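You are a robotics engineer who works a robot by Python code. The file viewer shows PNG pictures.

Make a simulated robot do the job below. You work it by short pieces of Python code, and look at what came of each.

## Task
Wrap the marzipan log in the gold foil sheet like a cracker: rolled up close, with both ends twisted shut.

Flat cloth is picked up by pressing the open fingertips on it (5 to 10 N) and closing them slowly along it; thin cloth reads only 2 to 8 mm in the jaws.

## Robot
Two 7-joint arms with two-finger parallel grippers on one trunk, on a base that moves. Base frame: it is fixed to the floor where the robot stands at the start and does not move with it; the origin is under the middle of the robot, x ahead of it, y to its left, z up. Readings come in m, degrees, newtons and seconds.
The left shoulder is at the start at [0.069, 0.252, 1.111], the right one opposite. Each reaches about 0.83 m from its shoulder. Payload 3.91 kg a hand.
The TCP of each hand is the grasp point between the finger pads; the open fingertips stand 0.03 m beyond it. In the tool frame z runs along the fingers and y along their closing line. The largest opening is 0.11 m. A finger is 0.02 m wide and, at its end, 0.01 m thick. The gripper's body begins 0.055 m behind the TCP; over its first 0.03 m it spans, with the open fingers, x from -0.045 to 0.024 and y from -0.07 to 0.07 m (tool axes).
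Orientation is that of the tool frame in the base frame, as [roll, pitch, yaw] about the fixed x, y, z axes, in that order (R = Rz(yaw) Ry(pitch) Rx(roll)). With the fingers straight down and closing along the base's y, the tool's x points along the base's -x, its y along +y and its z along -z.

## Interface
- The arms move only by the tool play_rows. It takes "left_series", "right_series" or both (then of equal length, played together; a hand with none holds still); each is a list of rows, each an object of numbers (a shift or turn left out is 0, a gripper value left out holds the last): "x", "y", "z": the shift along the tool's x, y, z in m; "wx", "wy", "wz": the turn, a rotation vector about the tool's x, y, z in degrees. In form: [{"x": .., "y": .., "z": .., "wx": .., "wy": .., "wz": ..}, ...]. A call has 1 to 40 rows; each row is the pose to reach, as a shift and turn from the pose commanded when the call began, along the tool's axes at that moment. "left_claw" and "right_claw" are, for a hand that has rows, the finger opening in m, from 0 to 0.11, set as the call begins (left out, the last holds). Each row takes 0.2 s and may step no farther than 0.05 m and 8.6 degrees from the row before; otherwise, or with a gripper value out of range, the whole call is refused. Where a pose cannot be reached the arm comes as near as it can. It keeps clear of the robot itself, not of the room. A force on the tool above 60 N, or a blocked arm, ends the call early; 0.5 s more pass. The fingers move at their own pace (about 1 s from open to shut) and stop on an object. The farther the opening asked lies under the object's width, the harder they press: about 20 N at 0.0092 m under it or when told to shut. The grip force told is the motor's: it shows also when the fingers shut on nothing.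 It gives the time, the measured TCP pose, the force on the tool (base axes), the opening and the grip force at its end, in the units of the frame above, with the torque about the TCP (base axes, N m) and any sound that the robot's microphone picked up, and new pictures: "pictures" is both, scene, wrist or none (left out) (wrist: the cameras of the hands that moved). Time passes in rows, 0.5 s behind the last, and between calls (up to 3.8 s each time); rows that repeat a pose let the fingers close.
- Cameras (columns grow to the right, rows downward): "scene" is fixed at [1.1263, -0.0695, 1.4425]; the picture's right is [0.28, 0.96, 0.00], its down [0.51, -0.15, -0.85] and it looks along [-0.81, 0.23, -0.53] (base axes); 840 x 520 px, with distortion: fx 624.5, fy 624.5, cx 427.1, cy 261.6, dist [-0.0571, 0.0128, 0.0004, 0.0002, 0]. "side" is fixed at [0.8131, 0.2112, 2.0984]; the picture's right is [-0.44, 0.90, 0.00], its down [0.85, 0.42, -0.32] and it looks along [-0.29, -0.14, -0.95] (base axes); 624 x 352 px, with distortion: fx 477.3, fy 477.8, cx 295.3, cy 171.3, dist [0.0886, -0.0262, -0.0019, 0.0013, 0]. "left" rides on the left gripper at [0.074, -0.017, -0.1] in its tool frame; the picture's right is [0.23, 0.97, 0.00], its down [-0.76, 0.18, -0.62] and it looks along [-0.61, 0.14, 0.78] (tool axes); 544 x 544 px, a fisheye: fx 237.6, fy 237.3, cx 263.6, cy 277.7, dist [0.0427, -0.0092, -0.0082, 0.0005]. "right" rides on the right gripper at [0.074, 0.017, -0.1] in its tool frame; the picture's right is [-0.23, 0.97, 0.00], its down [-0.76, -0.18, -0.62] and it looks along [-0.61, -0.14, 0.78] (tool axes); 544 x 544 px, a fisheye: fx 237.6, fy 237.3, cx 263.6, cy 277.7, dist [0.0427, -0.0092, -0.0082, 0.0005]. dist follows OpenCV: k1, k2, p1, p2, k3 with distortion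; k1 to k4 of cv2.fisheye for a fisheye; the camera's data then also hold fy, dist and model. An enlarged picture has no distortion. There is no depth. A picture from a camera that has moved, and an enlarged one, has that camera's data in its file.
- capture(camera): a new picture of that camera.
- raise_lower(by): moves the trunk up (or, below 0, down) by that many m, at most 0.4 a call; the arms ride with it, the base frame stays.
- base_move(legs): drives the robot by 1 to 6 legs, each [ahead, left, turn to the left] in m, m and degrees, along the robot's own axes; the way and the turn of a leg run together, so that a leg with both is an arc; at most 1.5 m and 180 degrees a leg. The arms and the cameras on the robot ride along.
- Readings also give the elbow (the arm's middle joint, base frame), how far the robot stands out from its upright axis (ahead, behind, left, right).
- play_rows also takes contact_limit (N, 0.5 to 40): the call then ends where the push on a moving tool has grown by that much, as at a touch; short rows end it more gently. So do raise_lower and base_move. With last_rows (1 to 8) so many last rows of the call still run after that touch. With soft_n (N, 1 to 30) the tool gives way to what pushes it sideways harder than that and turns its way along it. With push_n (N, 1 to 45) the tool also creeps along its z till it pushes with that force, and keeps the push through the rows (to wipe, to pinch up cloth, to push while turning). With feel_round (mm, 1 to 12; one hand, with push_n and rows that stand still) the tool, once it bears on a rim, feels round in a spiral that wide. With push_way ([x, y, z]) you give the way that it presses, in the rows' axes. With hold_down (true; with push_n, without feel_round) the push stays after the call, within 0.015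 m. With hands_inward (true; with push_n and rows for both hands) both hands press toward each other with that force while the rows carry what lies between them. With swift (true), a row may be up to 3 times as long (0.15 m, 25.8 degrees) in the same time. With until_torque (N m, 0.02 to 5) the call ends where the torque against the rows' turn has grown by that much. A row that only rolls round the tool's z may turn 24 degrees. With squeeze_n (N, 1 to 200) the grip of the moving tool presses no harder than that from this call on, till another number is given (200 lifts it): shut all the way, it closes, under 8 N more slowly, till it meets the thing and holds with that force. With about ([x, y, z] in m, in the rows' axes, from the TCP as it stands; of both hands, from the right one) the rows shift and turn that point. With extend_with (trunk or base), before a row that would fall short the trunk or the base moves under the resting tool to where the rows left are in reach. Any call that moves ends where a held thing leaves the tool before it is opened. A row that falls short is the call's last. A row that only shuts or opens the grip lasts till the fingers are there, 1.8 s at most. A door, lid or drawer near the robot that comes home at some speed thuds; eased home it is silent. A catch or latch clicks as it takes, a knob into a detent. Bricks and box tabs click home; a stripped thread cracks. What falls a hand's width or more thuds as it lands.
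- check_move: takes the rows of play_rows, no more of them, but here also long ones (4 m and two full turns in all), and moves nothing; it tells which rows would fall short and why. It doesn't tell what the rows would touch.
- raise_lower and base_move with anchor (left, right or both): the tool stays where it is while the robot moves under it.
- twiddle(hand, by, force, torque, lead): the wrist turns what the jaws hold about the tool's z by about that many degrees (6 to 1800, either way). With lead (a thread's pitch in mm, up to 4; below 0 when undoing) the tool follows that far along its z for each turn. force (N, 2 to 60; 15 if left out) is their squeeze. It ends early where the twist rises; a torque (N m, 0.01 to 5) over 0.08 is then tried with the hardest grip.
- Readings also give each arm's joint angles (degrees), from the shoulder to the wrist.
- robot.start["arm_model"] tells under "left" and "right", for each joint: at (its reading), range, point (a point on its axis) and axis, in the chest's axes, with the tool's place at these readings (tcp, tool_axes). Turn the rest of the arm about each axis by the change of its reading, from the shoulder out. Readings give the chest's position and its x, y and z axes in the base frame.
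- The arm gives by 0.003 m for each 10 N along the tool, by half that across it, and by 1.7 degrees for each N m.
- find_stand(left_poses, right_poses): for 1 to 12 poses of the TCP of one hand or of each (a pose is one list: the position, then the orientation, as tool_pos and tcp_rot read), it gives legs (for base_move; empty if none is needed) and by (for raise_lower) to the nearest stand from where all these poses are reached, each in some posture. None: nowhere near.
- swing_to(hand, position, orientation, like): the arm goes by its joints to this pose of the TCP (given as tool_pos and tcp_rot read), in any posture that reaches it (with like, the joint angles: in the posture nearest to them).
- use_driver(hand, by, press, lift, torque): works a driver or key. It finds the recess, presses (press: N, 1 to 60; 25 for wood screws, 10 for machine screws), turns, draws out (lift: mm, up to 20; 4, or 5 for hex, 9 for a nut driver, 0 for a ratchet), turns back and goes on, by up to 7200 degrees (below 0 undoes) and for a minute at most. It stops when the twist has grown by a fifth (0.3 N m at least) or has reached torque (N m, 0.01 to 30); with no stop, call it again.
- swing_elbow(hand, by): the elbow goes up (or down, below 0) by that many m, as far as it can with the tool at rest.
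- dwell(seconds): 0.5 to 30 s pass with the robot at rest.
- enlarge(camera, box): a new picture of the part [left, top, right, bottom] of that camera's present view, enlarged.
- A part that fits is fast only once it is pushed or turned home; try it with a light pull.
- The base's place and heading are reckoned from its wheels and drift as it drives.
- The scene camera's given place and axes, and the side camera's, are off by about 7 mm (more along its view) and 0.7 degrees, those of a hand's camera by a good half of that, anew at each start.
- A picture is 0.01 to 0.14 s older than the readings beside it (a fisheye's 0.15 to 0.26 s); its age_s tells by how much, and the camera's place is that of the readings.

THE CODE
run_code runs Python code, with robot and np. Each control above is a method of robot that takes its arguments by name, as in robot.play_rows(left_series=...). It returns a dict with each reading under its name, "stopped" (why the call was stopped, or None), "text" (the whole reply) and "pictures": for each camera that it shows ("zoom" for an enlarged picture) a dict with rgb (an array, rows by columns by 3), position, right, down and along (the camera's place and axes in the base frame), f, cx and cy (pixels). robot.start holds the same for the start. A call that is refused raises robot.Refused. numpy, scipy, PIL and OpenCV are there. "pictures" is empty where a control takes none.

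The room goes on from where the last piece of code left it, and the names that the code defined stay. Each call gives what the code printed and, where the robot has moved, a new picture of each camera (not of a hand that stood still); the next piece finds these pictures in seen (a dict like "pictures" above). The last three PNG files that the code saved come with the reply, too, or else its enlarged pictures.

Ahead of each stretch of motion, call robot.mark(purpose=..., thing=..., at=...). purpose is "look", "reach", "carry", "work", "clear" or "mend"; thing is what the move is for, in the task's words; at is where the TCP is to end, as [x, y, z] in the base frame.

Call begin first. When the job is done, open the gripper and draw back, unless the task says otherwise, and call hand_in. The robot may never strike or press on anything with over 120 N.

Request:
begin()

```text
The code runs in /workdir/runs/start0.
time_s: 0.0
left_tool_pos: [0.361, 0.2401, 1.2252]
left_tcp_rot: [180.0, 0.0, -179.9]
left_contact_force: [-0.8, -0.5, -0.3]
left_moment: [0.03, -0.02, 0.0]
left_finger_gap: 0.1101
left_gripper_force: 0.0
left_joint angles: [9.8, 134.8, 58.0, 109.0, -39.9, 99.0, -126.2]
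left_elbow: [0.1628, 0.469, 1.3392]
right_tool_pos: [0.3648, -0.0257, 1.2453]
right_tcp_rot: [179.9, 0.0, 180.0]
right_contact_force: [0.1, -0.2, 0.7]
right_moment: [-0.01, -0.01, 0.01]
right_finger_gap: 0.11
right_gripper_force: 0.1
right_joint angles: [149.6, 12.5, -67.6, 90.5, -56.4, 115.2, -88.2]
right_elbow: [0.3517, -0.296, 1.2882]
trunk travel left (down, up): [-0.375, 0.139]
robot x, y, heading: [-0.0012, -0.0009, -0.1]
stands out: [0.433, 0.3, 0.548, 0.367]
chest position: [0.0521, -0.0005, 1.1216]
chest axes: [[0.8749, 0.0, -0.4843], [0.0, 1.0, 0.0], [0.4843, 0.0, 0.8749]]
at 0 s; pictures: scene, right, left, side
```

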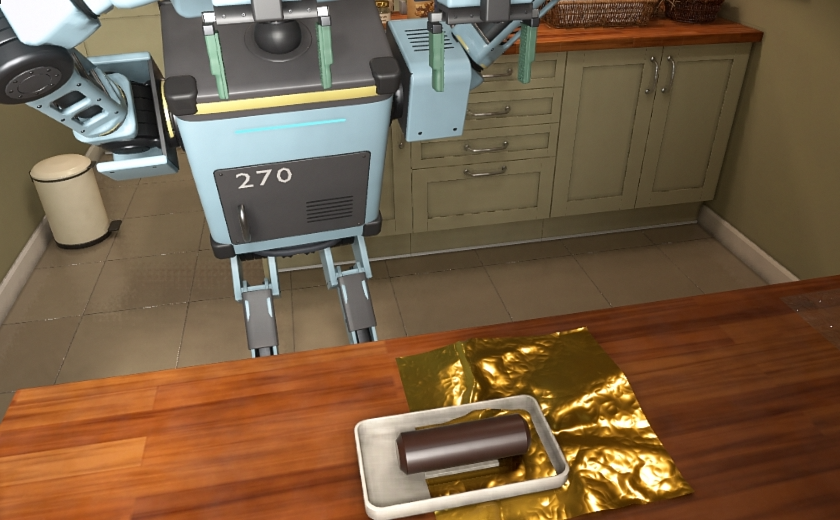

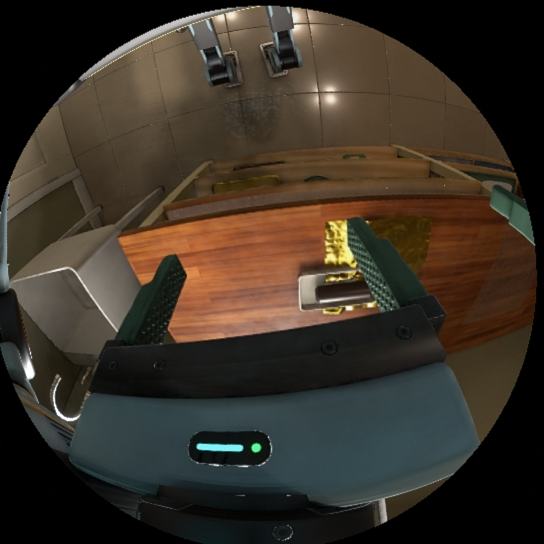

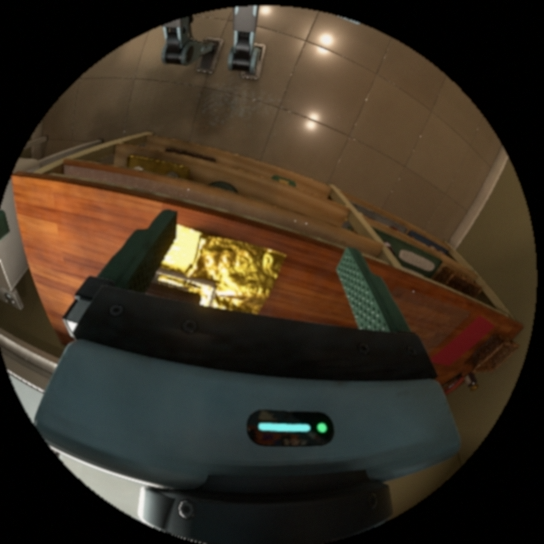

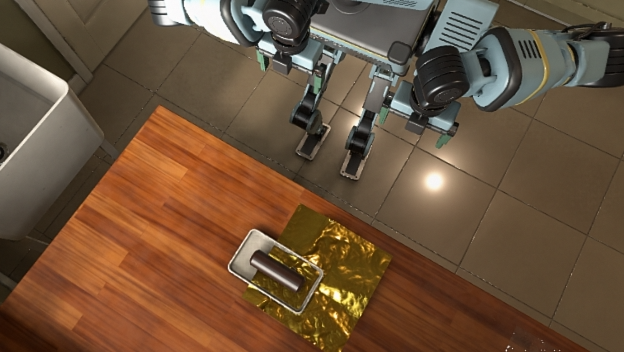

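```python
print(robot.start.keys())
print(robot.start['arm_model'])
import PIL.Image as I
a=robot.enlarge(camera='scene',box=[330,300,720,520])
b=robot.enlarge(camera='side',box=[210,180,410,352])
I.fromarray(a['pictures']['zoom']['rgb']).save('a.png')
I.fromarray(b['pictures']['zoom']['rgb']).save('b.png')
print(a['text']); print({k:v for k,v in a['pictures']['zoom'].items() if k!='rgb'})
print({k:v for k,v in robot.start['pictures']['scene'].items() if k!='rgb'})
print({k:v for k,v in robot.start['pictures']['left'].items() if k!='rgb'})
```

```text
dict_keys(['stopped', 'text', 'time_s', 'left_tool_pos', 'left_tcp_rot', 'left_contact_force', 'left_moment', 'left_finger_gap', 'left_gripper_force', 'left_joint angles', 'left_elbow', 'right_tool_pos', 'right_tcp_rot', 'right_contact_force', 'right_moment', 'right_finger_gap', 'right_gripper_force', 'right_joint angles', 'right_elbow', 'trunk travel left (down, up)', 'robot x, y, heading', 'stands out', 'chest position', 'chest axes', 'pictures', 'arm_model'])
{'left': {'at': [9.83, 134.81, 58.04, 108.99, -39.88, 98.99, -126.2], 'range': [[-66.0, 170.0], [-23.0, 147.0], [-147.0, 147.0], [2.0, 144.0], [-164.0, 164.0], [-115.0, 115.0], [-172.0, 172.0]], 'point': [[0.02, 0.182, 0.0], [0.02, 0.252, 0.0], [0.008, 0.3228, 0.0693], [-0.0075, 0.4702, 0.2516], [0.0359, 0.4062, 0.3193], [0.1268, 0.2399, 0.4071], [0.1535, 0.2399, 0.359]], 'axis': [[0.0, -1.0, 0.0], [0.9853, 0.0, 0.1708], [0.1204, -0.7095, -0.6944], [0.9001, 0.373, -0.2251], [-0.4351, 0.7962, -0.4204], [0.7051, 0.5917, 0.3908], [-0.485, 0.0003, 0.8745]], 'slides': [False, False, False, False, False, False, False], 'tcp': [0.219, 0.2398, 0.2409], 'tool_axes': [[-0.8745, -0.0013, -0.485], [-0.001, 1.0, -0.0009], [0.485, -0.0003, -0.8745]]}, 'right': {'at': [149.59, 12.54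, -67.65, 90.46, -56.44, 115.16, -88.24], 'range': [[-66.0, 170.0], [-23.0, 147.0], [-147.0, 147.0], [2.0, 144.0], [-164.0, 164.0], [-115.0, 115.0], [-172.0, 172.0]], 'point': [[0.02, -0.182, 0.0], [0.02, -0.252, 0.0], [0.0693, -0.2737, 0.084], [0.1777, -0.2972, 0.2911], [0.1698, -0.2145, 0.3517], [0.1217, -0.0256, 0.4267], [0.1484, -0.0256, 0.3786]], 'axis': [[0.0, -1.0, 0.0], [0.8624, 0.0, -0.5063], [0.4942, -0.2171, 0.8418], [-0.8394, -0.3712, 0.397], [-0.2303, 0.9045, 0.3589], [-0.8743, -0.0304, -0.4844], [0.4846, 0.0003, -0.8747]], 'slides': [False, False, False, False, False, False, False], 'tcp': [0.2138, -0.0255, 0.2605], 'tool_axes': [[-0.8747, 0.0003, -0.4846], [0.0001, 1.0, 0.0004], [0.4846, 0.0003, -0.8747]]}}
2.11 times; it has an f, cx and cy of its own
{'position': array([ 1.1263, -0.0695,  1.4425]), 'right': array([0.2754, 0.9613, 0.    ]), 'down': array([ 0.5122, -0.1467, -0.8462]), 'along': array([-0.8135,  0.233 , -0.5328]), 'f': 1320.6, 'cx': 207.6, 'cy': -58.8, 'age_s': 0.023}
{'position': array([ 1.1263, -0.0695,  1.4425]), 'right': array([0.2754, 0.9613, 0.    ]), 'down': array([ 0.5122, -0.1467, -0.8462]), 'along': array([-0.8135,  0.233 , -0.5328]), 'f': 624.5, 'cx': 427.1, 'cy': 261.6, 'fy': 624.5, 'dist': array([-0.0571,  0.0128,  0.0004,  0.0002,  0.    ]), 'model': 'radial', 'age_s': 0.023}
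{'position': array([0.2848, 0.2218, 1.3257]), 'right': array([-2.279e-01,  9.736e-01, -4.000e-04]), 'down': array([0.761 , 0.1783, 0.6237]), 'along': array([ 0.6074,  0.1418, -0.7817]), 'f': 237.6, 'cx': 263.6, 'cy': 277.7, 'fy': 237.3, 'dist': array([ 0.0427, -0.0092, -0.0082,  0.0005]), 'model': 'fisheye', 'age_s': 0.183}
at 0 s; pictures: a.png, b.png
```

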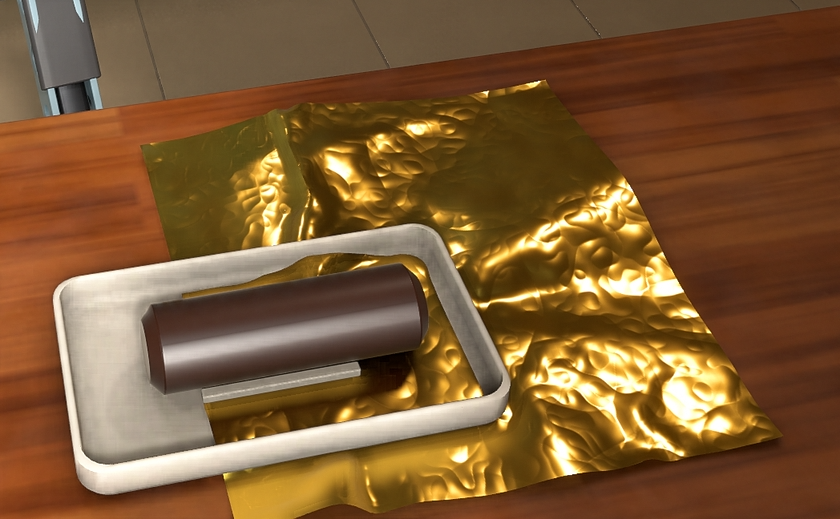

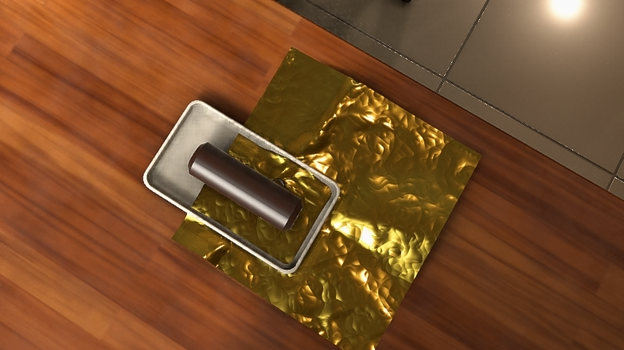

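```python
a=robot.enlarge(camera='scene',box=[345,385,485,520])
b=robot.enlarge(camera='scene',box=[460,385,600,520])
c=robot.enlarge(camera='side',box=[220,220,335,325])
I.fromarray(a['pictures']['zoom']['rgb']).save('a.png')
I.fromarray(b['pictures']['zoom']['rgb']).save('b.png')
I.fromarray(c['pictures']['zoom']['rgb']).save('c.png')
```

```text
at 0 s; pictures: a.png, b.png, c.png
```

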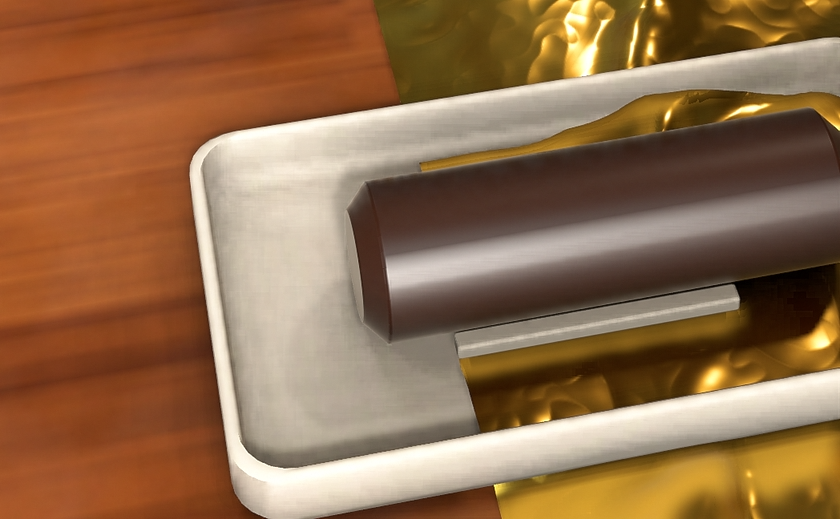

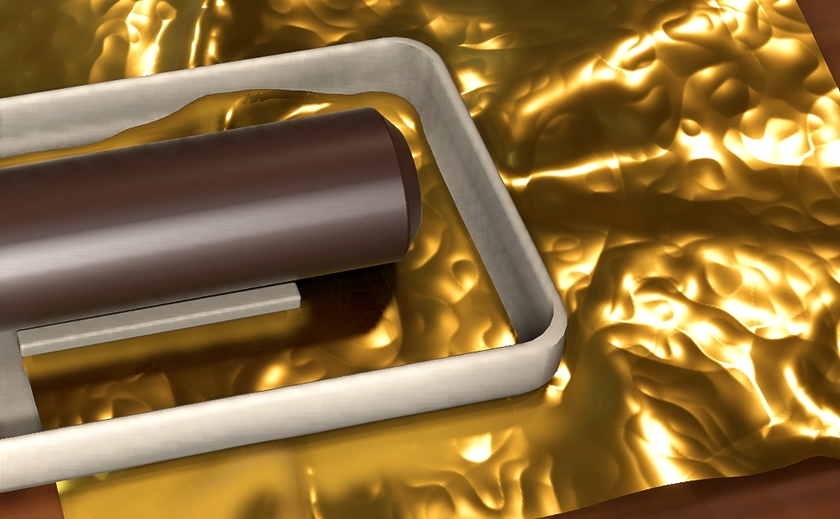

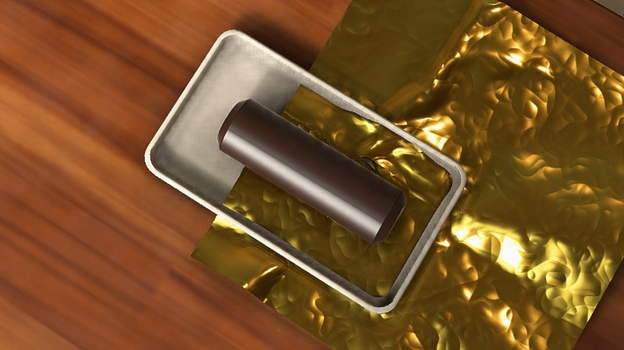

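```python
import cv2
def ray(p,u,v):
    fx=p['f']; fy=p.get('fy',fx)
    K=np.array([[fx,0,p['cx']],[0,fy,p['cy']],[0,0,1.]])
    pt=np.array([[[u,v]]],float)
    m=p.get('model')
    if m=='fisheye':
        xd=(u-p['cx'])/fx; yd=(v-p['cy'])/fy; td=np.hypot(xd,yd); k=p['dist']; t=td
        for _ in range(30):
            f=t*(1+k[0]*t**2+k[1]*t**4+k[2]*t**6+k[3]*t**8)-td
            df=1+3*k[0]*t**2+5*k[1]*t**4+7*k[2]*t**6+9*k[3]*t**8
            t-=f/df
        s=np.sin(t)/max(td,1e-9)
        c=np.array([xd*s,yd*s,np.cos(t)])
    elif m=='radial':
        n=cv2.undistortPoints(pt,K,np.array(p['dist']))[0,0]; c=np.array([n[0],n[1],1])
    else:
        c=np.array([(u-p['cx'])/fx,(v-p['cy'])/fy,1])
    d=c[0]*np.array(p['right'])+c[1]*np.array(p['down'])+c[2]*np.array(p['along'])
    return np.array(p['position'],float), d/np.linalg.norm(d)
def onz(p,u,v,z):
    o,d=ray(p,u,v); return o+d*(z-o[2])/d[2]
def tri(*obs):
    A=np.zeros((3,3));b=np.zeros(3);rs=[]
    for p,u,v in obs:
        o,d=ray(p,u,v);M=np.eye(3)-np.outer(d,d);A+=M;b+=M@o;rs.append((o,M))
    x=np.linalg.solve(A,b)
    return x,[round(float(np.linalg.norm(M@(x-o))),4) for o,M in rs]
def proj(p,X):
    X=np.array(X,float)-np.array(p['position'])
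    c=np.array([X@p['right'],X@p['down'],X@p['along']])
    fx=p['f']; fy=p.get('fy',fx); m=p.get('model')
    if m=='fisheye':
        r=np.hypot(c[0],c[1]);t=np.arctan2(r,c[2]);k=p['dist']
        td=t*(1+k[0]*t**2+k[1]*t**4+k[2]*t**6+k[3]*t**8)
        return np.array([p['cx']+fx*td*c[0]/max(r,1e-9),p['cy']+fy*td*c[1]/max(r,1e-9)])
    x,y=c[0]/c[2],c[1]/c[2]
    if m=='radial':
        k1,k2,p1,p2,k3=p['dist'];r2=x*x+y*y;f=1+k1*r2+k2*r2**2+k3*r2**3
        x,y=x*f+2*p1*x*y+p2*(r2+2*x*x),y*f+p1*(r2+2*y*y)+2*p2*x*y
    return np.array([p['cx']+fx*x,p['cy']+fy*y])
np.set_printoptions(precision=4,suppress=True)
S=robot.start['pictures']
za=robot.enlarge(camera='scene',box=[330,300,720,520])['pictures']['zoom']
zb=robot.enlarge(camera='side',box=[210,180,410,352])['pictures']['zoom']
print('foil near right',tri((za,140,145),(zb,292,47)))
print('foil near left',tri((za,546,80),(zb,480,154)))
print('table corner',tri((S['scene'],16,391),(S['side'],160,105)))
A=a['pictures']['zoom'];B=b['pictures']['zoom'];C=c['pictures']['zoom']
print('tray c1',tri((A,205,145),(C,232,33)))
print('tray c2',tri((A,250,470),(C,148,163)))
print('tray c3',tri((B,420,45),(C,465,175)))
print('tray c4',tri((B,555,335),(C,385,308)))
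print('foil in tray',tri((A,420,163),(C,300,85)))
for nm in ['scene','side','left','right']: print(nm,{k:v for k,v in S[nm].items() if k!='rgb'})
```

```text
foil near right (array([0.5183, 0.0714, 0.8985]), [0.0101, 0.0101])
foil near left (array([0.538 , 0.337 , 0.9067]), [0.0087, 0.0087])
table corner (array([ 0.442 , -0.4036,  0.8919]), [0.0102, 0.0102])
tray c1 (array([0.6377, 0.0008, 0.9201]), [0.0097, 0.0097])
tray c2 (array([ 0.7488, -0.0087,  0.9196]), [0.0096, 0.0096])
tray c3 (array([0.653 , 0.2017, 0.9195]), [0.0094, 0.0094])
tray c4 (array([0.7617, 0.1921, 0.9166]), [0.0081, 0.0081])
foil in tray (array([0.6471, 0.0627, 0.9037]), [0.0092, 0.0092])
scene {'position': array([ 1.1263, -0.0695,  1.4425]), 'right': array([0.2754, 0.9613, 0.    ]), 'down': array([ 0.5122, -0.1467, -0.8462]), 'along': array([-0.8135,  0.233 , -0.5328]), 'f': 624.5, 'cx': 427.1, 'cy': 261.6, 'fy': 624.5, 'dist': array([-0.0571,  0.0128,  0.0004,  0.0002,  0.    ]), 'model': 'radial', 'age_s': 0.023}
side {'position': array([0.8131, 0.2112, 2.0984]), 'right': array([-0.4446,  0.8957,  0.    ]), 'down': array([ 0.8487,  0.4213, -0.3197]), 'along': array([-0.2863, -0.1421, -0.9475]), 'f': 477.3, 'cx': 295.3, 'cy': 171.3, 'fy': 477.8, 'dist': array([ 0.0886, -0.0262, -0.0019,  0.0013,  0.    ]), 'model': 'radial', 'age_s': 0.049}
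left {'position': array([0.2848, 0.2218, 1.3257]), 'right': array([-0.2279,  0.9736, -0.0004]), 'down': array([0.761 , 0.1783, 0.6237]), 'along': array([ 0.6074,  0.1418, -0.7817]), 'f': 237.6, 'cx': 263.6, 'cy': 277.7, 'fy': 237.3, 'dist': array([ 0.0427, -0.0092, -0.0082,  0.0005]), 'model': 'fisheye', 'age_s': 0.183}
right {'position': array([ 0.292 , -0.0082,  1.3441]), 'right': array([0.2283, 0.9736, 0.001 ]), 'down': array([ 0.7621, -0.1793,  0.622 ]), 'along': array([ 0.6059, -0.1413, -0.783 ]), 'f': 237.6, 'cx': 263.6, 'cy': 277.7, 'fy': 237.3, 'dist': array([ 0.0427, -0.0092, -0.0082,  0.0005]), 'model': 'fisheye', 'age_s': 0.22}
at 0 s; pictures: 007_zoom.png, 008_zoom.png
```

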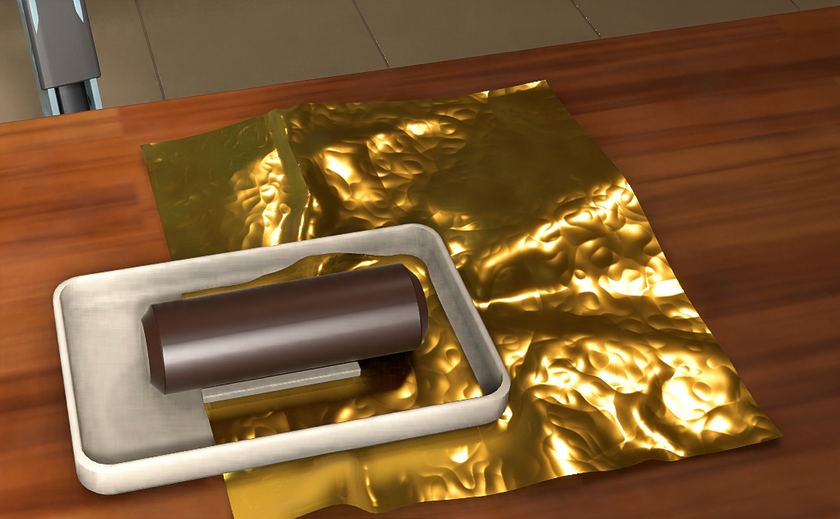

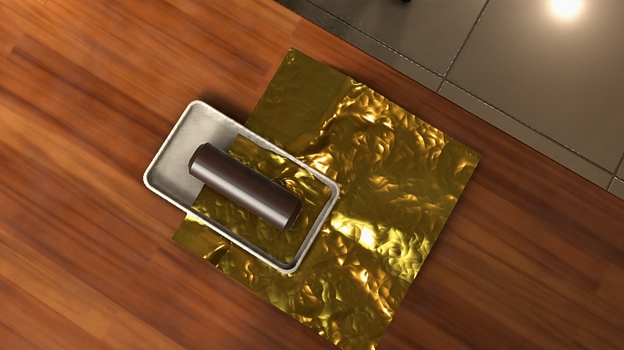

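```python
Z={}
def zoom(cam,box,name=None):
    r=robot.enlarge(camera=cam,box=box)['pictures']['zoom']
    if name: I.fromarray(r['rgb']).save(name+'.png')
    return r
Z['sf1']=zoom('scene',[190,0,350,110],'a')
Z['sf2']=zoom('scene',[410,0,570,110],'b')
Z['df']=zoom('side',[240,30,470,190],'c')
```

```text
at 0 s; pictures: a.png, b.png, c.png
```

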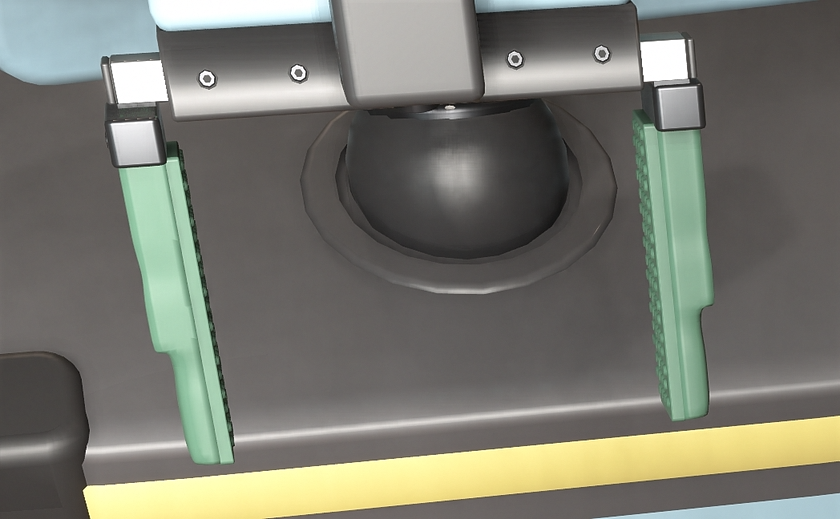

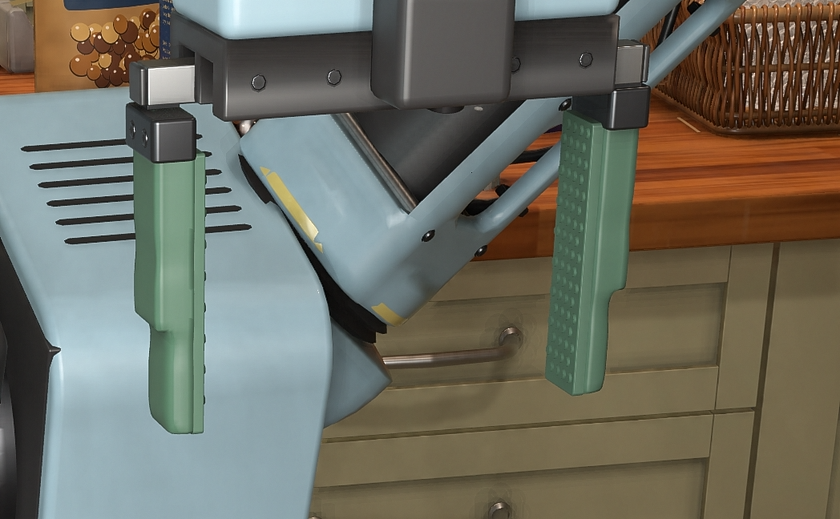

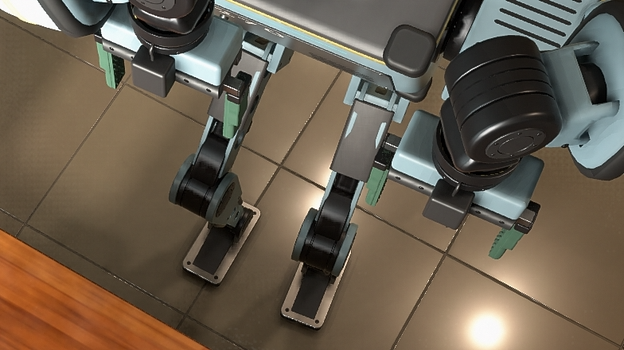

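```python
Z['r']=zoom('right',[285,195,445,335],'a')
Z['l']=zoom('left',[145,200,305,330],'b')
Z['r2']=zoom('right',[90,190,230,330],'c')
```

```text
at 0 s; pictures: a.png, b.png, c.png
```

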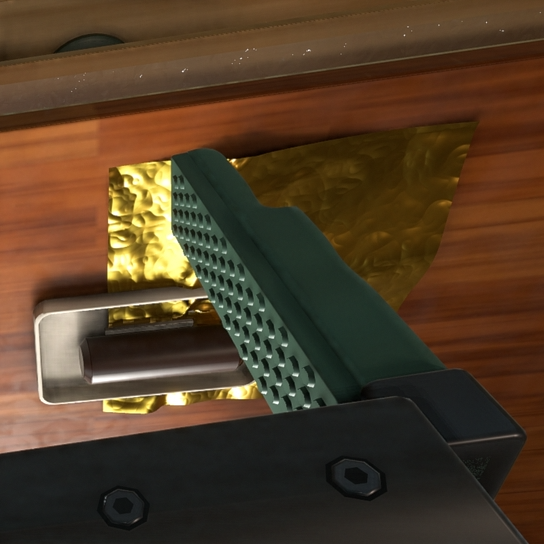

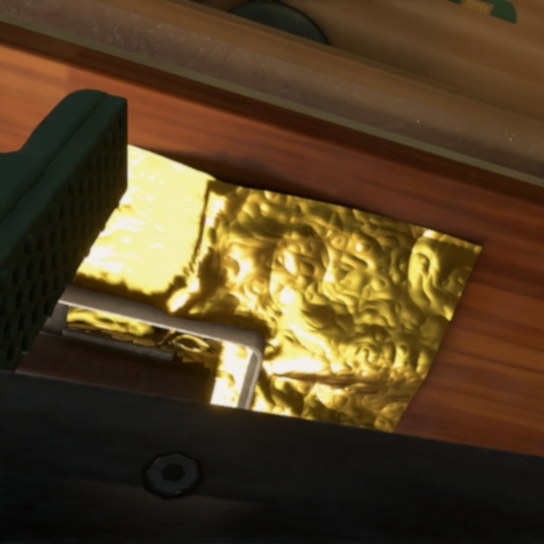

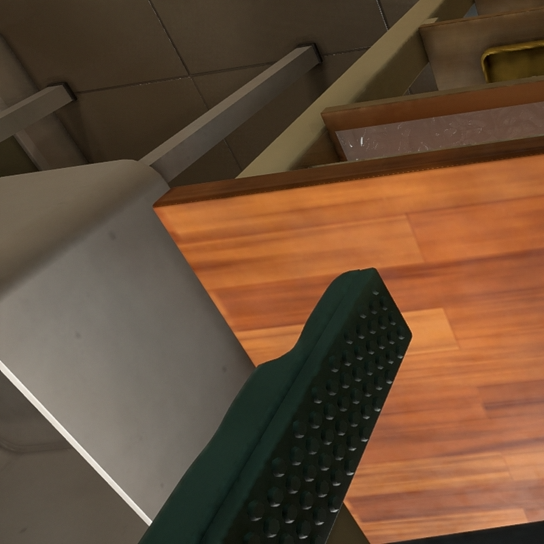

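```python
from scipy.spatial.transform import Rotation as Rot
from scipy.optimize import least_squares
def RR(rpy): return Rot.from_euler('xyz',rpy,degrees=True).as_matrix()
def pose(r,h): return np.array(r[h+'_tool_pos'],float),RR(r[h+'_tcp_rot'])
last=robot.start
CAL={k:np.zeros(6) for k in ['scene','side','left','right']}
def tag(p,cam,r=None):
    q={k:v for k,v in p.items()}; q['cam']=cam
    if cam in('left','right'): q['Rt']=pose(r or last,cam)[1]
    else: q['Rt']=np.eye(3)
    return q
def fix(p,cal=None):
    c=(cal or CAL)[p['cam']]; Rt=p['Rt']
    dR=Rot.from_rotvec(Rt@c[3:]).as_matrix(); q=dict(p)
    q['position']=np.array(p['position'])+Rt@c[:3]
    for k in('right','down','along'): q[k]=dR@np.array(p[k])
    return q
T={'za':tag(za,'scene'),'zb':tag(zb,'side'),'A':tag(A,'scene'),'B':tag(B,'scene'),'C':tag(C,'side'),'sf1':tag(Z['sf1'],'scene'),'sf2':tag(Z['sf2'],'scene'),'df':tag(Z['df'],'side'),'r':tag(Z['r'],'right'),'r2':tag(Z['r2'],'right'),'l':tag(Z['l'],'left'),'scene':tag(S['scene'],'scene'),'side':tag(S['side'],'side')}
def tp(r,h,v): p,R=pose(r,h); return p+R@np.array(v)
s0=robot.start
known=[(T['sf1'],233,462,tp(s0,'right',[-.01,-.055,.03])),(T['sf1'],673,420,tp(s0,'right',[-.01,.055,.03])),
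(T['sf2'],203,432,tp(s0,'left',[-.01,-.055,.03])),(T['sf2'],574,394,tp(s0,'left',[-.01,.055,.03])),(T['sf2'],546,377,tp(s0,'left',[.01,.055,.03])),
(T['r'],172,157,tp(s0,'right',[.01,.055,.03])),(T['r'],172,232,tp(s0,'right',[-.01,.055,.03])),(T['r2'],375,268,tp(s0,'right',[.01,-.055,.03])),(T['r2'],412,336,tp(s0,'right',[-.01,-.055,.03])),
(T['l'],126,97,tp(s0,'left',[.01,-.055,.03])),(T['l'],127,190,tp(s0,'left',[-.01,-.055,.03]))]
for p,u,v,X in known: print(p['cam'],(u,v),proj(p,X),p['f'])
for h in('right','left'):
  for sy in(-1,1):
    print(h,sy,proj(T['df'],tp(s0,h,[-.01,sy*.055,.03])),proj(T['df'],tp(s0,h,[-.01,sy*.065,.03])))
zoom('side',[245,35,335,105],'a');Z['d1']=zoom('side',[245,35,335,105],'a');Z['d2']=zoom('side',[370,90,470,160],'b')
Z['tc']=zoom('scene',[0,350,140,450],'c')
```

```text
scene (233, 462) [298.1042 468.8028] 2839.2
scene (673, 420) [724.1709 432.6415] 2839.2
scene (203, 432) [257.8046 452.9957] 2873.2
scene (574, 394) [619.0577 420.6587] 2873.2
scene (546, 377) [590.8212 401.2768] 2873.2
right (172, 157) [177.5911 137.449 ] 613.8
right (172, 232) [177.4151 216.5774] 613.8
right (375, 268) [379.8599 250.4549] 698.4
right (412, 336) [419.4288 323.231 ] 698.4
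left (126, 97) [137.9921 116.7666] 734.7
left (127, 190) [137.8952 208.095 ] 734.7
right -1 [112.2587  85.4496] [102.9573  81.353 ]
right 1 [216.3605 131.2993] [225.9898 135.5404]
left -1 [367.4813 204.7159] [357.6367 200.3795]
left 1 [477.6681 253.2515] [487.8607 257.7411]
at 0 s; pictures: a.png, b.png, c.png
```

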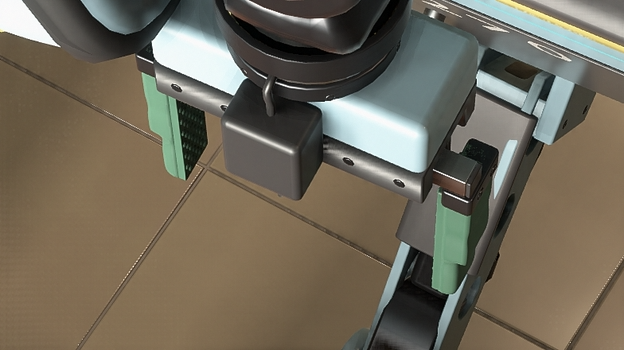

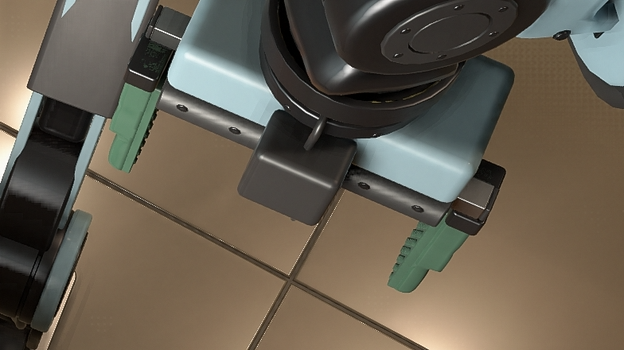

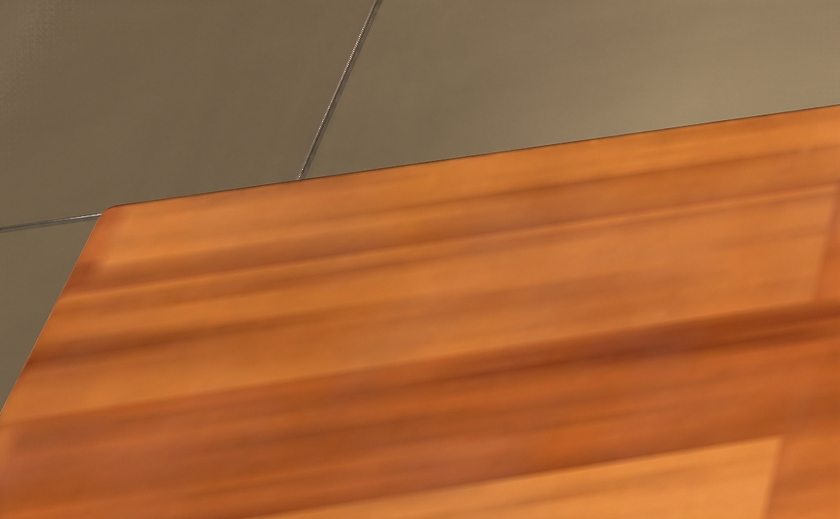

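```python
T['d1']=tag(Z['d1'],'side');T['d2']=tag(Z['d2'],'side');T['tc']=tag(Z['tc'],'scene')
known+= [(T['d1'],186,180,tp(s0,'right',[-.01,-.055,.03])),(T['d1'],433,287,tp(s0,'right',[-.01,.055,.03])),(T['d2'],130,172,tp(s0,'left',[-.01,-.055,.03])),(T['d2'],388,286,tp(s0,'left',[-.01,.055,.03]))]
feats={'fnr':[(T['za'],140,145),(T['zb'],292,47),(T['r'],109,168)],
'fnl':[(T['za'],546,80),(T['zb'],480,154),(T['r'],477,121),(T['l'],482,247)],
'ffr':[(T['zb'],171,239),(T['r'],103,411),(T['C'],191,256)],
'tc':[(T['tc'],105,208),(T['side'],160,105),(T['r2'],155,207)],
'fin':[(T['A'],420,163),(T['C'],300,85)],
't1':[(T['A'],203,148),(T['C'],232,32),(T['r'],37,307)],
't2':[(T['A'],245,465),(T['C'],147,161),(T['r'],43,401)],
't3':[(T['B'],415,42),(T['C'],464,174),(T['l'],259,342)],
't4':[(T['B'],558,335),(T['C'],385,309)]}
cams=['scene','side','left','right']
def BA():
    global CAL
    names=list(feats)
    x0=np.concatenate([np.concatenate([CAL[c] for c in cams])]+[tri(*[(fix(p),u,v) for p,u,v in feats[n]])[0] for n in names])
    def res(x):
        cal={c:x[6*i:6*i+6] for i,c in enumerate(cams)};o=[]
        for c in cams:
            s=1 if c in('scene','side') else .55
            o+=list(cal[c][:3]/(.007*s))+list(cal[c][3:]/np.radians(.7*s))
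        def e(p,u,v,X,sig):
            q=fix(p,cal);d=np.linalg.norm(X-q['position'])
            return list((proj(q,X)-[u,v])/p['f']*d/sig)
        for p,u,v,X in known: o+=e(p,u,v,X,.0012 if p['cam'] in('scene','side') else .0008)
        for i,n in enumerate(names):
            for p,u,v in feats[n]: o+=e(p,u,v,x[24+3*i:27+3*i],.0012)
        return np.array(o)
    s=least_squares(res,x0,loss='soft_l1')
    CAL={c:s.x[6*i:6*i+6] for i,c in enumerate(cams)}
    for c in cams: print(c,CAL[c][:3],np.degrees(CAL[c][3:]))
    for i,n in enumerate(names): print(n,s.x[24+3*i:27+3*i],tri(*[(fix(p),u,v) for p,u,v in feats[n]])[1])
    print('cost',s.cost,np.round(s.fun[24:24+2*len(known)],1))
BA()
print('far left',onz(fix(T['za']),782,437,.903))
print('table edge',onz(fix(T['za']),0,122,.9),onz(fix(T['za']),839,8,.9))
```

```text
scene [-0.0024  0.0045 -0.0124] [-0.3968  0.5122 -0.8987]
side [-0.0037 -0.0049 -0.0114] [-0.3795  0.0644 -0.3171]
left [-0.003   0.0023 -0.0001] [ 0.1648 -0.0911 -0.2016]
right [0.004  0.0022 0.0021] [ 0.1246 -0.5081 -0.0284]
fnr [0.5202 0.0706 0.902 ] [0.0005, 0.0006, 0.0003]
fnl [0.5421 0.3325 0.9067] [0.0007, 0.0011, 0.0004, 0.0008]
ffr [0.7905 0.0463 0.9085] [0.0004, 0.0001, 0.0004]
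tc [ 0.4394 -0.395   0.9004] [0.0005, 0.0007, 0.0009]
fin [0.6468 0.0607 0.9056] [0.0001, 0.0001]
t1 [ 0.6333 -0.0013  0.916 ] [0.0014, 0.0017, 0.0013]
t2 [ 0.7457 -0.012   0.9228] [0.0007, 0.001, 0.0004]
t3 [0.6529 0.1964 0.9194] [0.0009, 0.0013, 0.0008]
t4 [0.7626 0.1868 0.9184] [0.0002, 0.0002]
cost 16.467154075921055 [ 0.5 -1.  -1.2 -0.8  1.4 -0.  -0.3  0.4 -0.5  0.1 -0.5 -0.6 -0.5 -0.1
  0.2 -0.4  1.   0.4  0.1 -0.1  0.   0.2  0.6  0.2 -0.9 -0.6  0.6  1.3
 -0.4 -0.1]
far left [0.8142 0.3058 0.903 ]
table edge [ 0.4705 -0.0074  0.9   ] [0.524 0.573 0.9  ]
at 0 s; pictures: none, as the robot has not moved
```

```python
e1,r1=tri((fix(T['A']),379,262),(fix(T['C']),236,123))
e2,r2=tri((fix(T['B']),390,184),(fix(T['C']),391,218))
print(e1,r1,e2,r2,np.linalg.norm(e2-e1),(e1+e2)/2,np.degrees(np.arctan2(-(e2-e1)[0],(e2-e1)[1])))
def dist_ray(p,u,v,a,b):
    o,d=ray(fix(p),u,v);n=np.cross(d,b-a);n/=np.linalg.norm(n);return (o-a)@n
print([dist_ray(T['A'],u,v,e1,e2) for u,v in[(368,181),(390,343),(800,109)]],[dist_ray(T['C'],u,v,e1,e2) for u,v in[(252,99),(220,147),(405,194),(378,243)]])
zoom('scene',[600,250,840,520],'a');zoom('side',[380,230,624,352],'b');zoom('left',[300,230,544,420],'c')
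print(onz(fix(T['scene']),790,303,.9),onz(fix(T['side']),506,335,.9))
```

```text
[0.6946 0.0349 0.9248] [0.0009, 0.0009] [0.7054 0.1637 0.9238] [0.0002, 0.0002] 0.1292492555599313 [0.7    0.0993 0.9243] -4.790136054772538
[np.float64(-0.021098817936711776), np.float64(0.021339190825358834), np.float64(-0.021581780782062014)] [np.float64(-0.02074754435376695), np.float64(0.019993762820604496), np.float64(-0.01942770587076777), np.float64(0.019346956338748347)]
[0.5768 0.6519 0.9   ] [0.5933 0.632  0.9   ]
at 0 s; pictures: a.png, b.png, c.png
```

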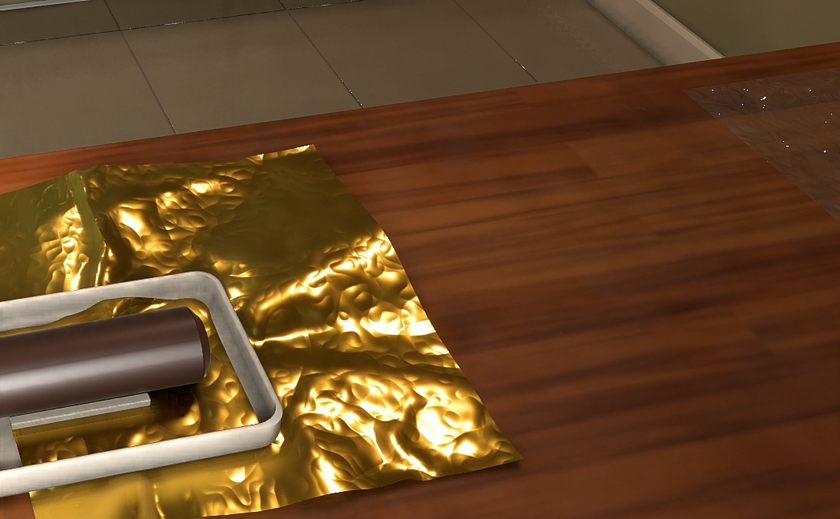

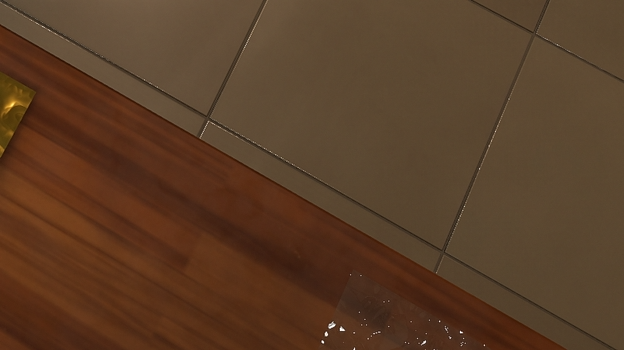

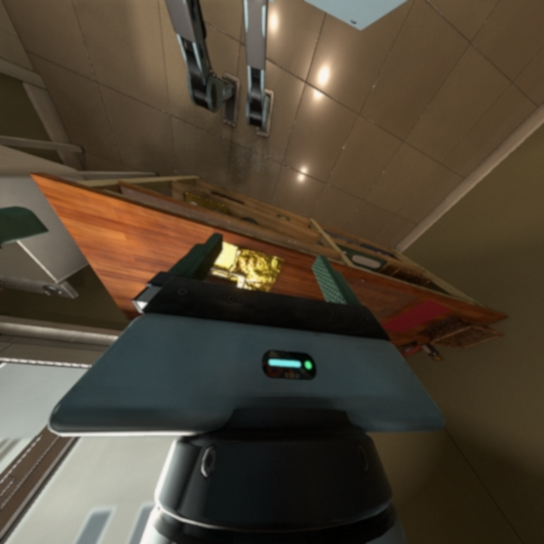

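```python
AM=robot.start['arm_model']
def fk(h,q):
    m=AM[h];R=np.eye(3);t=np.zeros(3);pts=[]
    for i in range(7):
        a=np.array(m['axis'][i]);a=a/np.linalg.norm(a);p=np.array(m['point'][i])
        pts.append(R@p+t)
        Ri=Rot.from_rotvec(a*np.radians(q[i]-m['at'][i])).as_matrix()
        t=R@(p-Ri@p)+t;R=R@Ri
    return R@np.array(m['tcp'])+t,R@np.array(m['tool_axes']).T,pts
def chest(r): return np.array(r['chest position']),np.array(r['chest axes']).T
cp,cR=chest(s0)
for h in('left','right'):
    p,R,pts=fk(h,s0[h+'_joint angles']);print(cp+cR@p,s0[h+'_tool_pos'],cp+cR@pts[3]);print(cR@R)
def iks(h,P,Rt,ch=None,n=14,seed=0,q0=None):
    cp_,cR_=ch or (cp,cR);rg=np.array(AM[h]['range']);mid=rg.mean(1);half=(rg[:,1]-rg[:,0])/2
    rs=np.random.RandomState(seed);out=[]
    for k in range(n):
        x0=mid+half*rs.uniform(-.8,.8,7) if q0 is None else np.clip(q0,rg[:,0]+1,rg[:,1]-1)
        def f(q):
            p,R,pts=fk(h,q)
            return np.concatenate([(cp_+cR_@p-P)*100,Rot.from_matrix(cR_@R@Rt.T).as_rotvec()*20,.08*((q-mid)/half)**3])
        s=least_squares(f,x0,bounds=(rg[:,0],rg[:,1]),max_nfev=60,x_scale=50)
        if np.abs(s.fun[:6]).max()<.1 and not any(np.abs(s.x-o[0]).max()<15 for o in out):
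            out.append((s.x,cp_+cR_@fk(h,s.x)[2][3],(half-np.abs(s.x-mid)).min()))
        if q0 is not None: break
    return out
def frame(z,y):
    z=np.array(z,float);z/=np.linalg.norm(z);y=np.array(y,float);y-=z*(y@z);y/=np.linalg.norm(y)
    return np.column_stack([np.cross(y,z),y,z])
def fwd(a): a=np.radians(a);return np.array([np.cos(a),0,-np.sin(a)])
def show(nm,h,P,R,**k):
    print(nm)
    for q,e,m in iks(h,np.array(P),R,**k): print('   ',np.round(q),'elbow',np.round(e,2),'margin',round(m))
show('L scoop45','left',[.42,.14,.90],frame(fwd(50),[0,-1,0]),n=8)
show('L flat','left',[.49,.14,.96],frame(fwd(22),[0,-1,0]),n=8)
show('L flat far','left',[.68,.14,.95],frame(fwd(22),[0,-1,0]),n=8)
show('R pick','right',[.68,-.12,.94],frame(fwd(75),[1,0,0]),n=8)
show('R pick b','right',[.68,-.12,.94],frame(fwd(75),[-1,0,0]),n=8)
show('R set','right',[.5,.14,.94],frame(fwd(90),[1,0,0]),n=8)
show('R set b','right',[.5,.14,.94],frame(fwd(90),[-1,0,0]),n=8)
```

```text
[0.3605 0.2395 1.226 ] [0.361, 0.2401, 1.2252] [0.1675 0.4698 1.3453]
[[-1.     -0.0018 -0.0001]
 [-0.0018  1.      0.0002]
 [ 0.0001  0.0002 -1.    ]]
[ 0.3648 -0.0259  1.2461] [0.3648, -0.0257, 1.2453] [ 0.3485 -0.2975  1.2903]
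[[-1.     -0.0009  0.0004]
 [-0.0009  1.     -0.0004]
 [-0.0004 -0.0004 -1.    ]]
L scoop45
    [ 102.   41.  -89.  143. -146.  100.   96.] elbow [0.33 0.45 1.03] margin 1
    [ 117.   39. -105.  143. -142.   93.  106.] elbow [0.34 0.44 1.1 ] margin 1
    [ 33. -13. -22. 143. 155. 110.   2.] elbow [0.12 0.16 0.79] margin 1
    [  29.  -23.  -18.  143.  -30. -105.  172.] elbow [0.1  0.11 0.81] margin 0
    [ 100.   41.  -87.  143.   33. -101.  -86.] elbow [0.33 0.45 1.02] margin 1
    [  39.   -1.  -27.  143.  -16. -115. -163.] elbow [0.15 0.23 0.79] margin 0
L flat
    [ 137.   31. -127.  139. -164.   92.  123.] elbow [0.36 0.4  1.19] margin 0
    [ 39.   2. -27. 139. 158.  85.  19.] elbow [0.16 0.25 0.79] margin 5
    [ 29. -23. -16. 139. -24. -73. 172.] elbow [0.1  0.11 0.81] margin 0
    [  73.   36.  -62.  139.   -6.  -97. -114.] elbow [0.28 0.42 0.91] margin 5
    [  55.   24.  -44.  139.  -14.  -94. -134.] elbow [0.23 0.37 0.84] margin 5
L flat far
    [  91.   31.  -69.  100.    6.  -69. -110.] elbow [0.34 0.4  0.98] margin 44
    [ 124.   31. -112.  100. -164.   63.  102.] elbow [0.37 0.4  1.13] margin 0
    [ 58. -11.  -9. 100. 164.  63.   8.] elbow [0.26 0.18 0.84] margin 0
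    [  77.   23.  -49.  100.   -1.  -70. -127.] elbow [0.32 0.36 0.92] margin 44
R pick
    [ 118.   17.  -86.   63. -103.   83.  -43.] elbow [ 0.4  -0.32  1.11] margin 32
    [117.  17. -83.  63.  74. -84. 136.] elbow [ 0.4  -0.32  1.1 ] margin 31
    [ 90. -23.  13.  63. 154. 106. -90.] elbow [ 0.35 -0.13  0.99] margin 0
    [  94.    3.  -33.   63.   28. -106.  119.] elbow [ 0.38 -0.25  1.  ] margin 9
R pick b
    [121.  17. -92.  63. -99.  79. 137.] elbow [ 0.4  -0.32  1.12] margin 35
    [ 90. -23.  13.  63. 153. 106.  89.] elbow [ 0.35 -0.13  0.99] margin 0
    [110.  15. -70.  63.  63. -91. -46.] elbow [ 0.4  -0.31  1.07] margin 24
    [  95.    3.  -33.   63.   28. -106.  -61.] elbow [ 0.38 -0.25  1.  ] margin 9
    [ 101.   10.  -51.   63.   46. -100.  -53.] elbow [ 0.39 -0.29  1.03] margin 15
R set
    [124. -13. -94.  61.  96. -88. 164.] elbow [ 0.39 -0.15  1.14] margin 8
    [125. -13. -95.  61. -82.  87. -16.] elbow [ 0.38 -0.15  1.14] margin 10
    [114. -14. -79.  61.  80. -98. 163.] elbow [ 0.38 -0.14  1.09] margin 9
R set b
    [127. -14. -98.  61. -78.  85. 163.] elbow [ 0.38 -0.15  1.15] margin 9
    [123. -13. -92.  61.  95. -89. -16.] elbow [ 0.39 -0.15  1.13] margin 10
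at 0 s; pictures: none, as the robot has not moved
```

```python
def show(nm,h,P,R,zmin=0.0,**k):
    print(nm)
    for q,e,m in sorted(iks(h,np.array(P),R,**k),key=lambda o:-o[2])[:4]: print('   ',np.round(q),'elbow',np.round(e,2),'margin',round(m))
for ch in [(np.array([0,0,1.26]),np.eye(3)),(np.array([.052,0,1.26]),cR)]:
    print('=====')
    show('L scoop45','left',[.42,.12,.90],frame(fwd(50),[0,-1,0]),n=8,ch=ch)
    show('L flat','left',[.49,.12,.96],frame(fwd(22),[0,-1,0]),n=8,ch=ch)
    show('L flat far','left',[.68,.12,.95],frame(fwd(22),[0,-1,0]),n=8,ch=ch)
    show('L slide','left',[.6,.0,.935],frame(fwd(70),[0,-1,0]),n=8,ch=ch)
    show('R pick','right',[.66,-.14,.94],frame(fwd(70),[1,0,0]),n=8,ch=ch)
    show('R set','right',[.48,.12,.94],frame(fwd(90),[1,0,0]),n=8,ch=ch)
def rpy(R): return Rot.from_matrix(R).as_euler('xyz',degrees=True)
print(robot.find_stand(left_poses=[[.46,.38,.9]+list(rpy(frame(fwd(50),[0,-1,0]))),[.54,.38,.96]+list(rpy(frame(fwd(22),[0,-1,0])))],right_poses=[[.7,.1,.94]+list(rpy(frame(fwd(90),[1,0,0]))),[.55,.38,.94]+list(rpy(frame(fwd(90),[1,0,0])))])['text'])
```

```text
=====
L scoop45
    [ 48.  36. -85. 119.  11. -85. -95.] elbow [0.24 0.42 1.07] margin 25
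    [  34.   33.  -69.  119.    5.  -86. -108.] elbow [0.19 0.41 1.02] margin 25
    [  70.   33. -110.  119. -162.   80.  104.] elbow [0.29 0.41 1.15] margin 2
    [ -2.  -2. -24. 119. 163.  81.  20.] elbow [0.03 0.23 0.93] margin 1
L flat
    [  31.   31.  -66.  115.  -23.  -74. -106.] elbow [0.19 0.4  1.01] margin 29
    [  19.   24.  -50.  115.  -27.  -68. -119.] elbow [0.14 0.37 0.97] margin 29
    [  9.  14. -37. 115. 151.  61.  46.] elbow [0.09 0.31 0.94] margin 13
L flat far
    [  52.   18.  -70.   71.  -11.  -49. -102.] elbow [0.28 0.33 1.07] margin 41
    [  42.   13.  -50.   71.  -17.  -46. -118.] elbow [0.26 0.3  1.03] margin 36
    [ 34.   3. -31.  71. 158.  42.  44.] elbow [0.23 0.26 1.  ] margin 6
L slide
    [  74.    2.  -90.   57.   60.  -70. -120.] elbow [0.34 0.23 1.17] margin 25
    [  78.    2.  -98.   57. -114.   66.   62.] elbow [0.35 0.23 1.19] margin 25
    [  55.   -5.  -50.   57.   24.  -85. -136.] elbow [0.3  0.2  1.09] margin 18
    [ 44. -23. -11.  57. 164.  86.  21.] elbow [0.25 0.12 1.06] margin 0
R pick
    [  78.   14.  -95.   52. -108.   62.  -46.] elbow [ 0.34 -0.3   1.19] margin 37
    [ 66.  12. -65.  52.  48. -73. 126.] elbow [ 0.33 -0.29  1.14] margin 35
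    [ 53.  -2. -21.  52.   9. -83. 108.] elbow [ 0.3  -0.23  1.08] margin 21
    [ 52. -20.  18.  51. 154.  80. -91.] elbow [ 0.29 -0.15  1.09] margin 3
R set
    [ 78. -14. -97.  50. -97.  80. -25.] elbow [ 0.33 -0.14  1.19] margin 9
    [ 69. -14. -79.  50.  64. -88. 153.] elbow [ 0.32 -0.14  1.15] margin 9
=====
L scoop45
    [ 73.  37. -86. 128.   7. -92. -93.] elbow [0.27 0.43 1.05] margin 16
    [  57.   34.  -69.  128.    0.  -93. -107.] elbow [0.22 0.41 1.  ] margin 16
    [  40.   25.  -50.  128.   -8.  -91. -126.] elbow [0.15 0.37 0.95] margin 16
    [ 20.  -0. -27. 128. 160.  83.  21.] elbow [0.04 0.24 0.92] margin 4
L flat
    [  43.   26.  -52.  124.  -30.  -73. -120.] elbow [0.16 0.38 0.95] margin 20
    [ 26.   9. -33. 124. 148.  60.  37.] elbow [0.08 0.29 0.92] margin 16
L flat far
    [  71.   21.  -60.   86.  -15.  -56. -110.] elbow [0.3  0.35 1.02] margin 44
    [ 55.   5. -30.  86. 158.  49.  41.] elbow [0.24 0.27 0.96] margin 6
L slide
    [ 104.    8.  -92.   74.   58.  -75. -109.] elbow [0.39 0.27 1.16] margin 31
    [ 109.    7. -100.   74. -116.   70.   74.] elbow [0.4  0.27 1.19] margin 30
    [  87.    5.  -66.   74.   36.  -88. -121.] elbow [0.36 0.25 1.09] margin 27
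    [ 64. -22. -17.  74. 164.  95.  21.] elbow [0.27 0.12 1.02] margin 0
R pick
    [ 108.   23.  -95.   72. -114.   66.  -34.] elbow [ 0.38 -0.35  1.19] margin 46
    [ 87.  18. -59.  72.  41. -83. 133.] elbow [ 0.35 -0.33  1.09] margin 32
    [ 73.   2. -24.  72.  11. -94. 112.] elbow [ 0.32 -0.25  1.03] margin 21
    [ 70. -18.   6.  72. 161.  92. -90.] elbow [ 0.3  -0.15  1.03] margin 3
R set
    [108.  -9. -98.  67. -97.  80. -12.] elbow [ 0.39 -0.17  1.19] margin 14
    [ 89. -11. -70.  67.  53. -99. 160.] elbow [ 0.35 -0.16  1.1 ] margin 12
    [100.  -9. -86.  67.  70. -89. 166.] elbow [ 0.38 -0.17  1.15] margin 6
legs: [[0.075, 0.225, 0.0], [0.0, 0.0, 15.0]]
by: 0.0
at 0 s; pictures: scene, side
```

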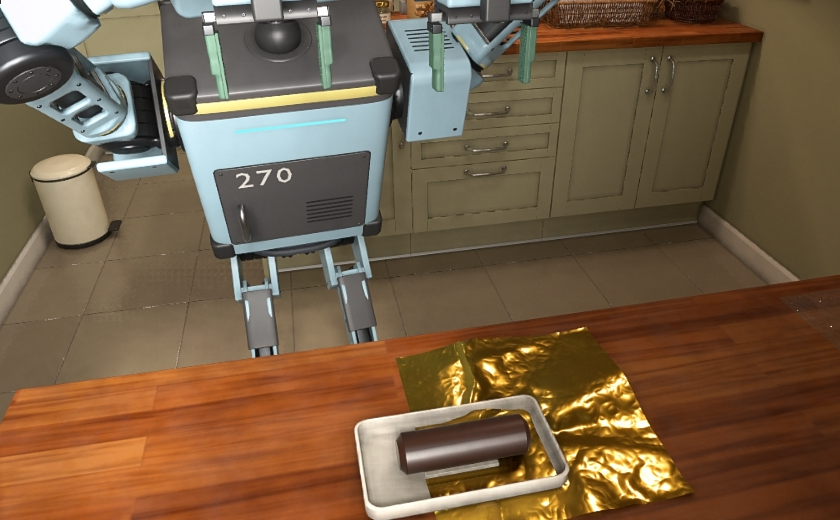

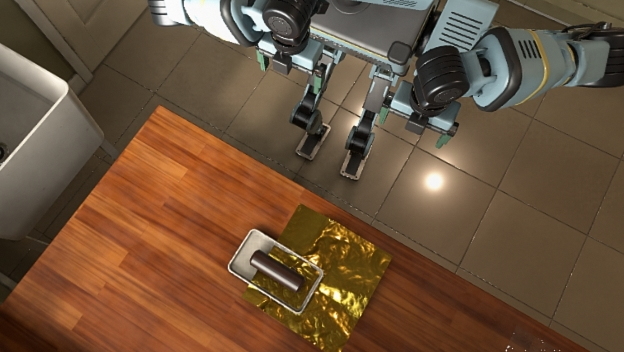

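```python
U=np.array([np.cos(np.radians(5)),-np.sin(np.radians(5)),0]);V=np.array([np.sin(np.radians(5)),np.cos(np.radians(5)),0]);W=np.array([0,0,1.])
TF=np.column_stack([U,V,W])
def Bp(u,v,z): return TF@np.array([u,v,z],float)
def Tp(p): return TF.T@np.array(p,float)
robot.mark(purpose='reach',thing='marzipan log and gold foil sheet',at=[0.43,0.25,1.36])
last=robot.base_move(legs=[[0.054,0.308,-5]])
last=robot.raise_lower(by=0.12)
print(last['text'])
```

```text
time_s: 5.4
left_tool_pos: [0.4508, 0.5171, 1.3432]
left_tcp_rot: [179.9, -0.2, 175.1]
left_contact_force: [0.0, 0.2, 1.5]
left_moment: [-0.03, 0.0, 0.02]
left_finger_gap: 0.1101
left_gripper_force: 0.0
left_joint angles: [-8.3, 141.3, 48.9, 102.2, -40.1, 93.4, -134.8]
left_elbow: [0.236, 0.7393, 1.4918]
right_tool_pos: [0.4323, 0.2524, 1.3633]
right_tcp_rot: [179.9, -0.3, 175.1]
right_contact_force: [-0.6, -0.3, -0.4]
right_moment: [-0.01, 0.0, 0.04]
right_finger_gap: 0.11
right_gripper_force: 0.0
right_joint angles: [130.5, 11.9, -71.6, 83.5, -61.7, 114.9, -97.3]
right_elbow: [0.3457, -0.008, 1.4103]
trunk travel left (down, up): [-0.495, 0.019]
robot x, y, heading: [0.0672, 0.3066, -5.4]
stands out: [0.416, 0.28, 0.523, 0.364]
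chest position: [0.0701, 0.3101, 1.2464]
chest axes: [[0.975, -0.0862, -0.2049], [0.088, 0.9961, -0.0001], [0.2041, -0.0179, 0.9788]]
at 5 s; pictures: scene, right, left, side
```

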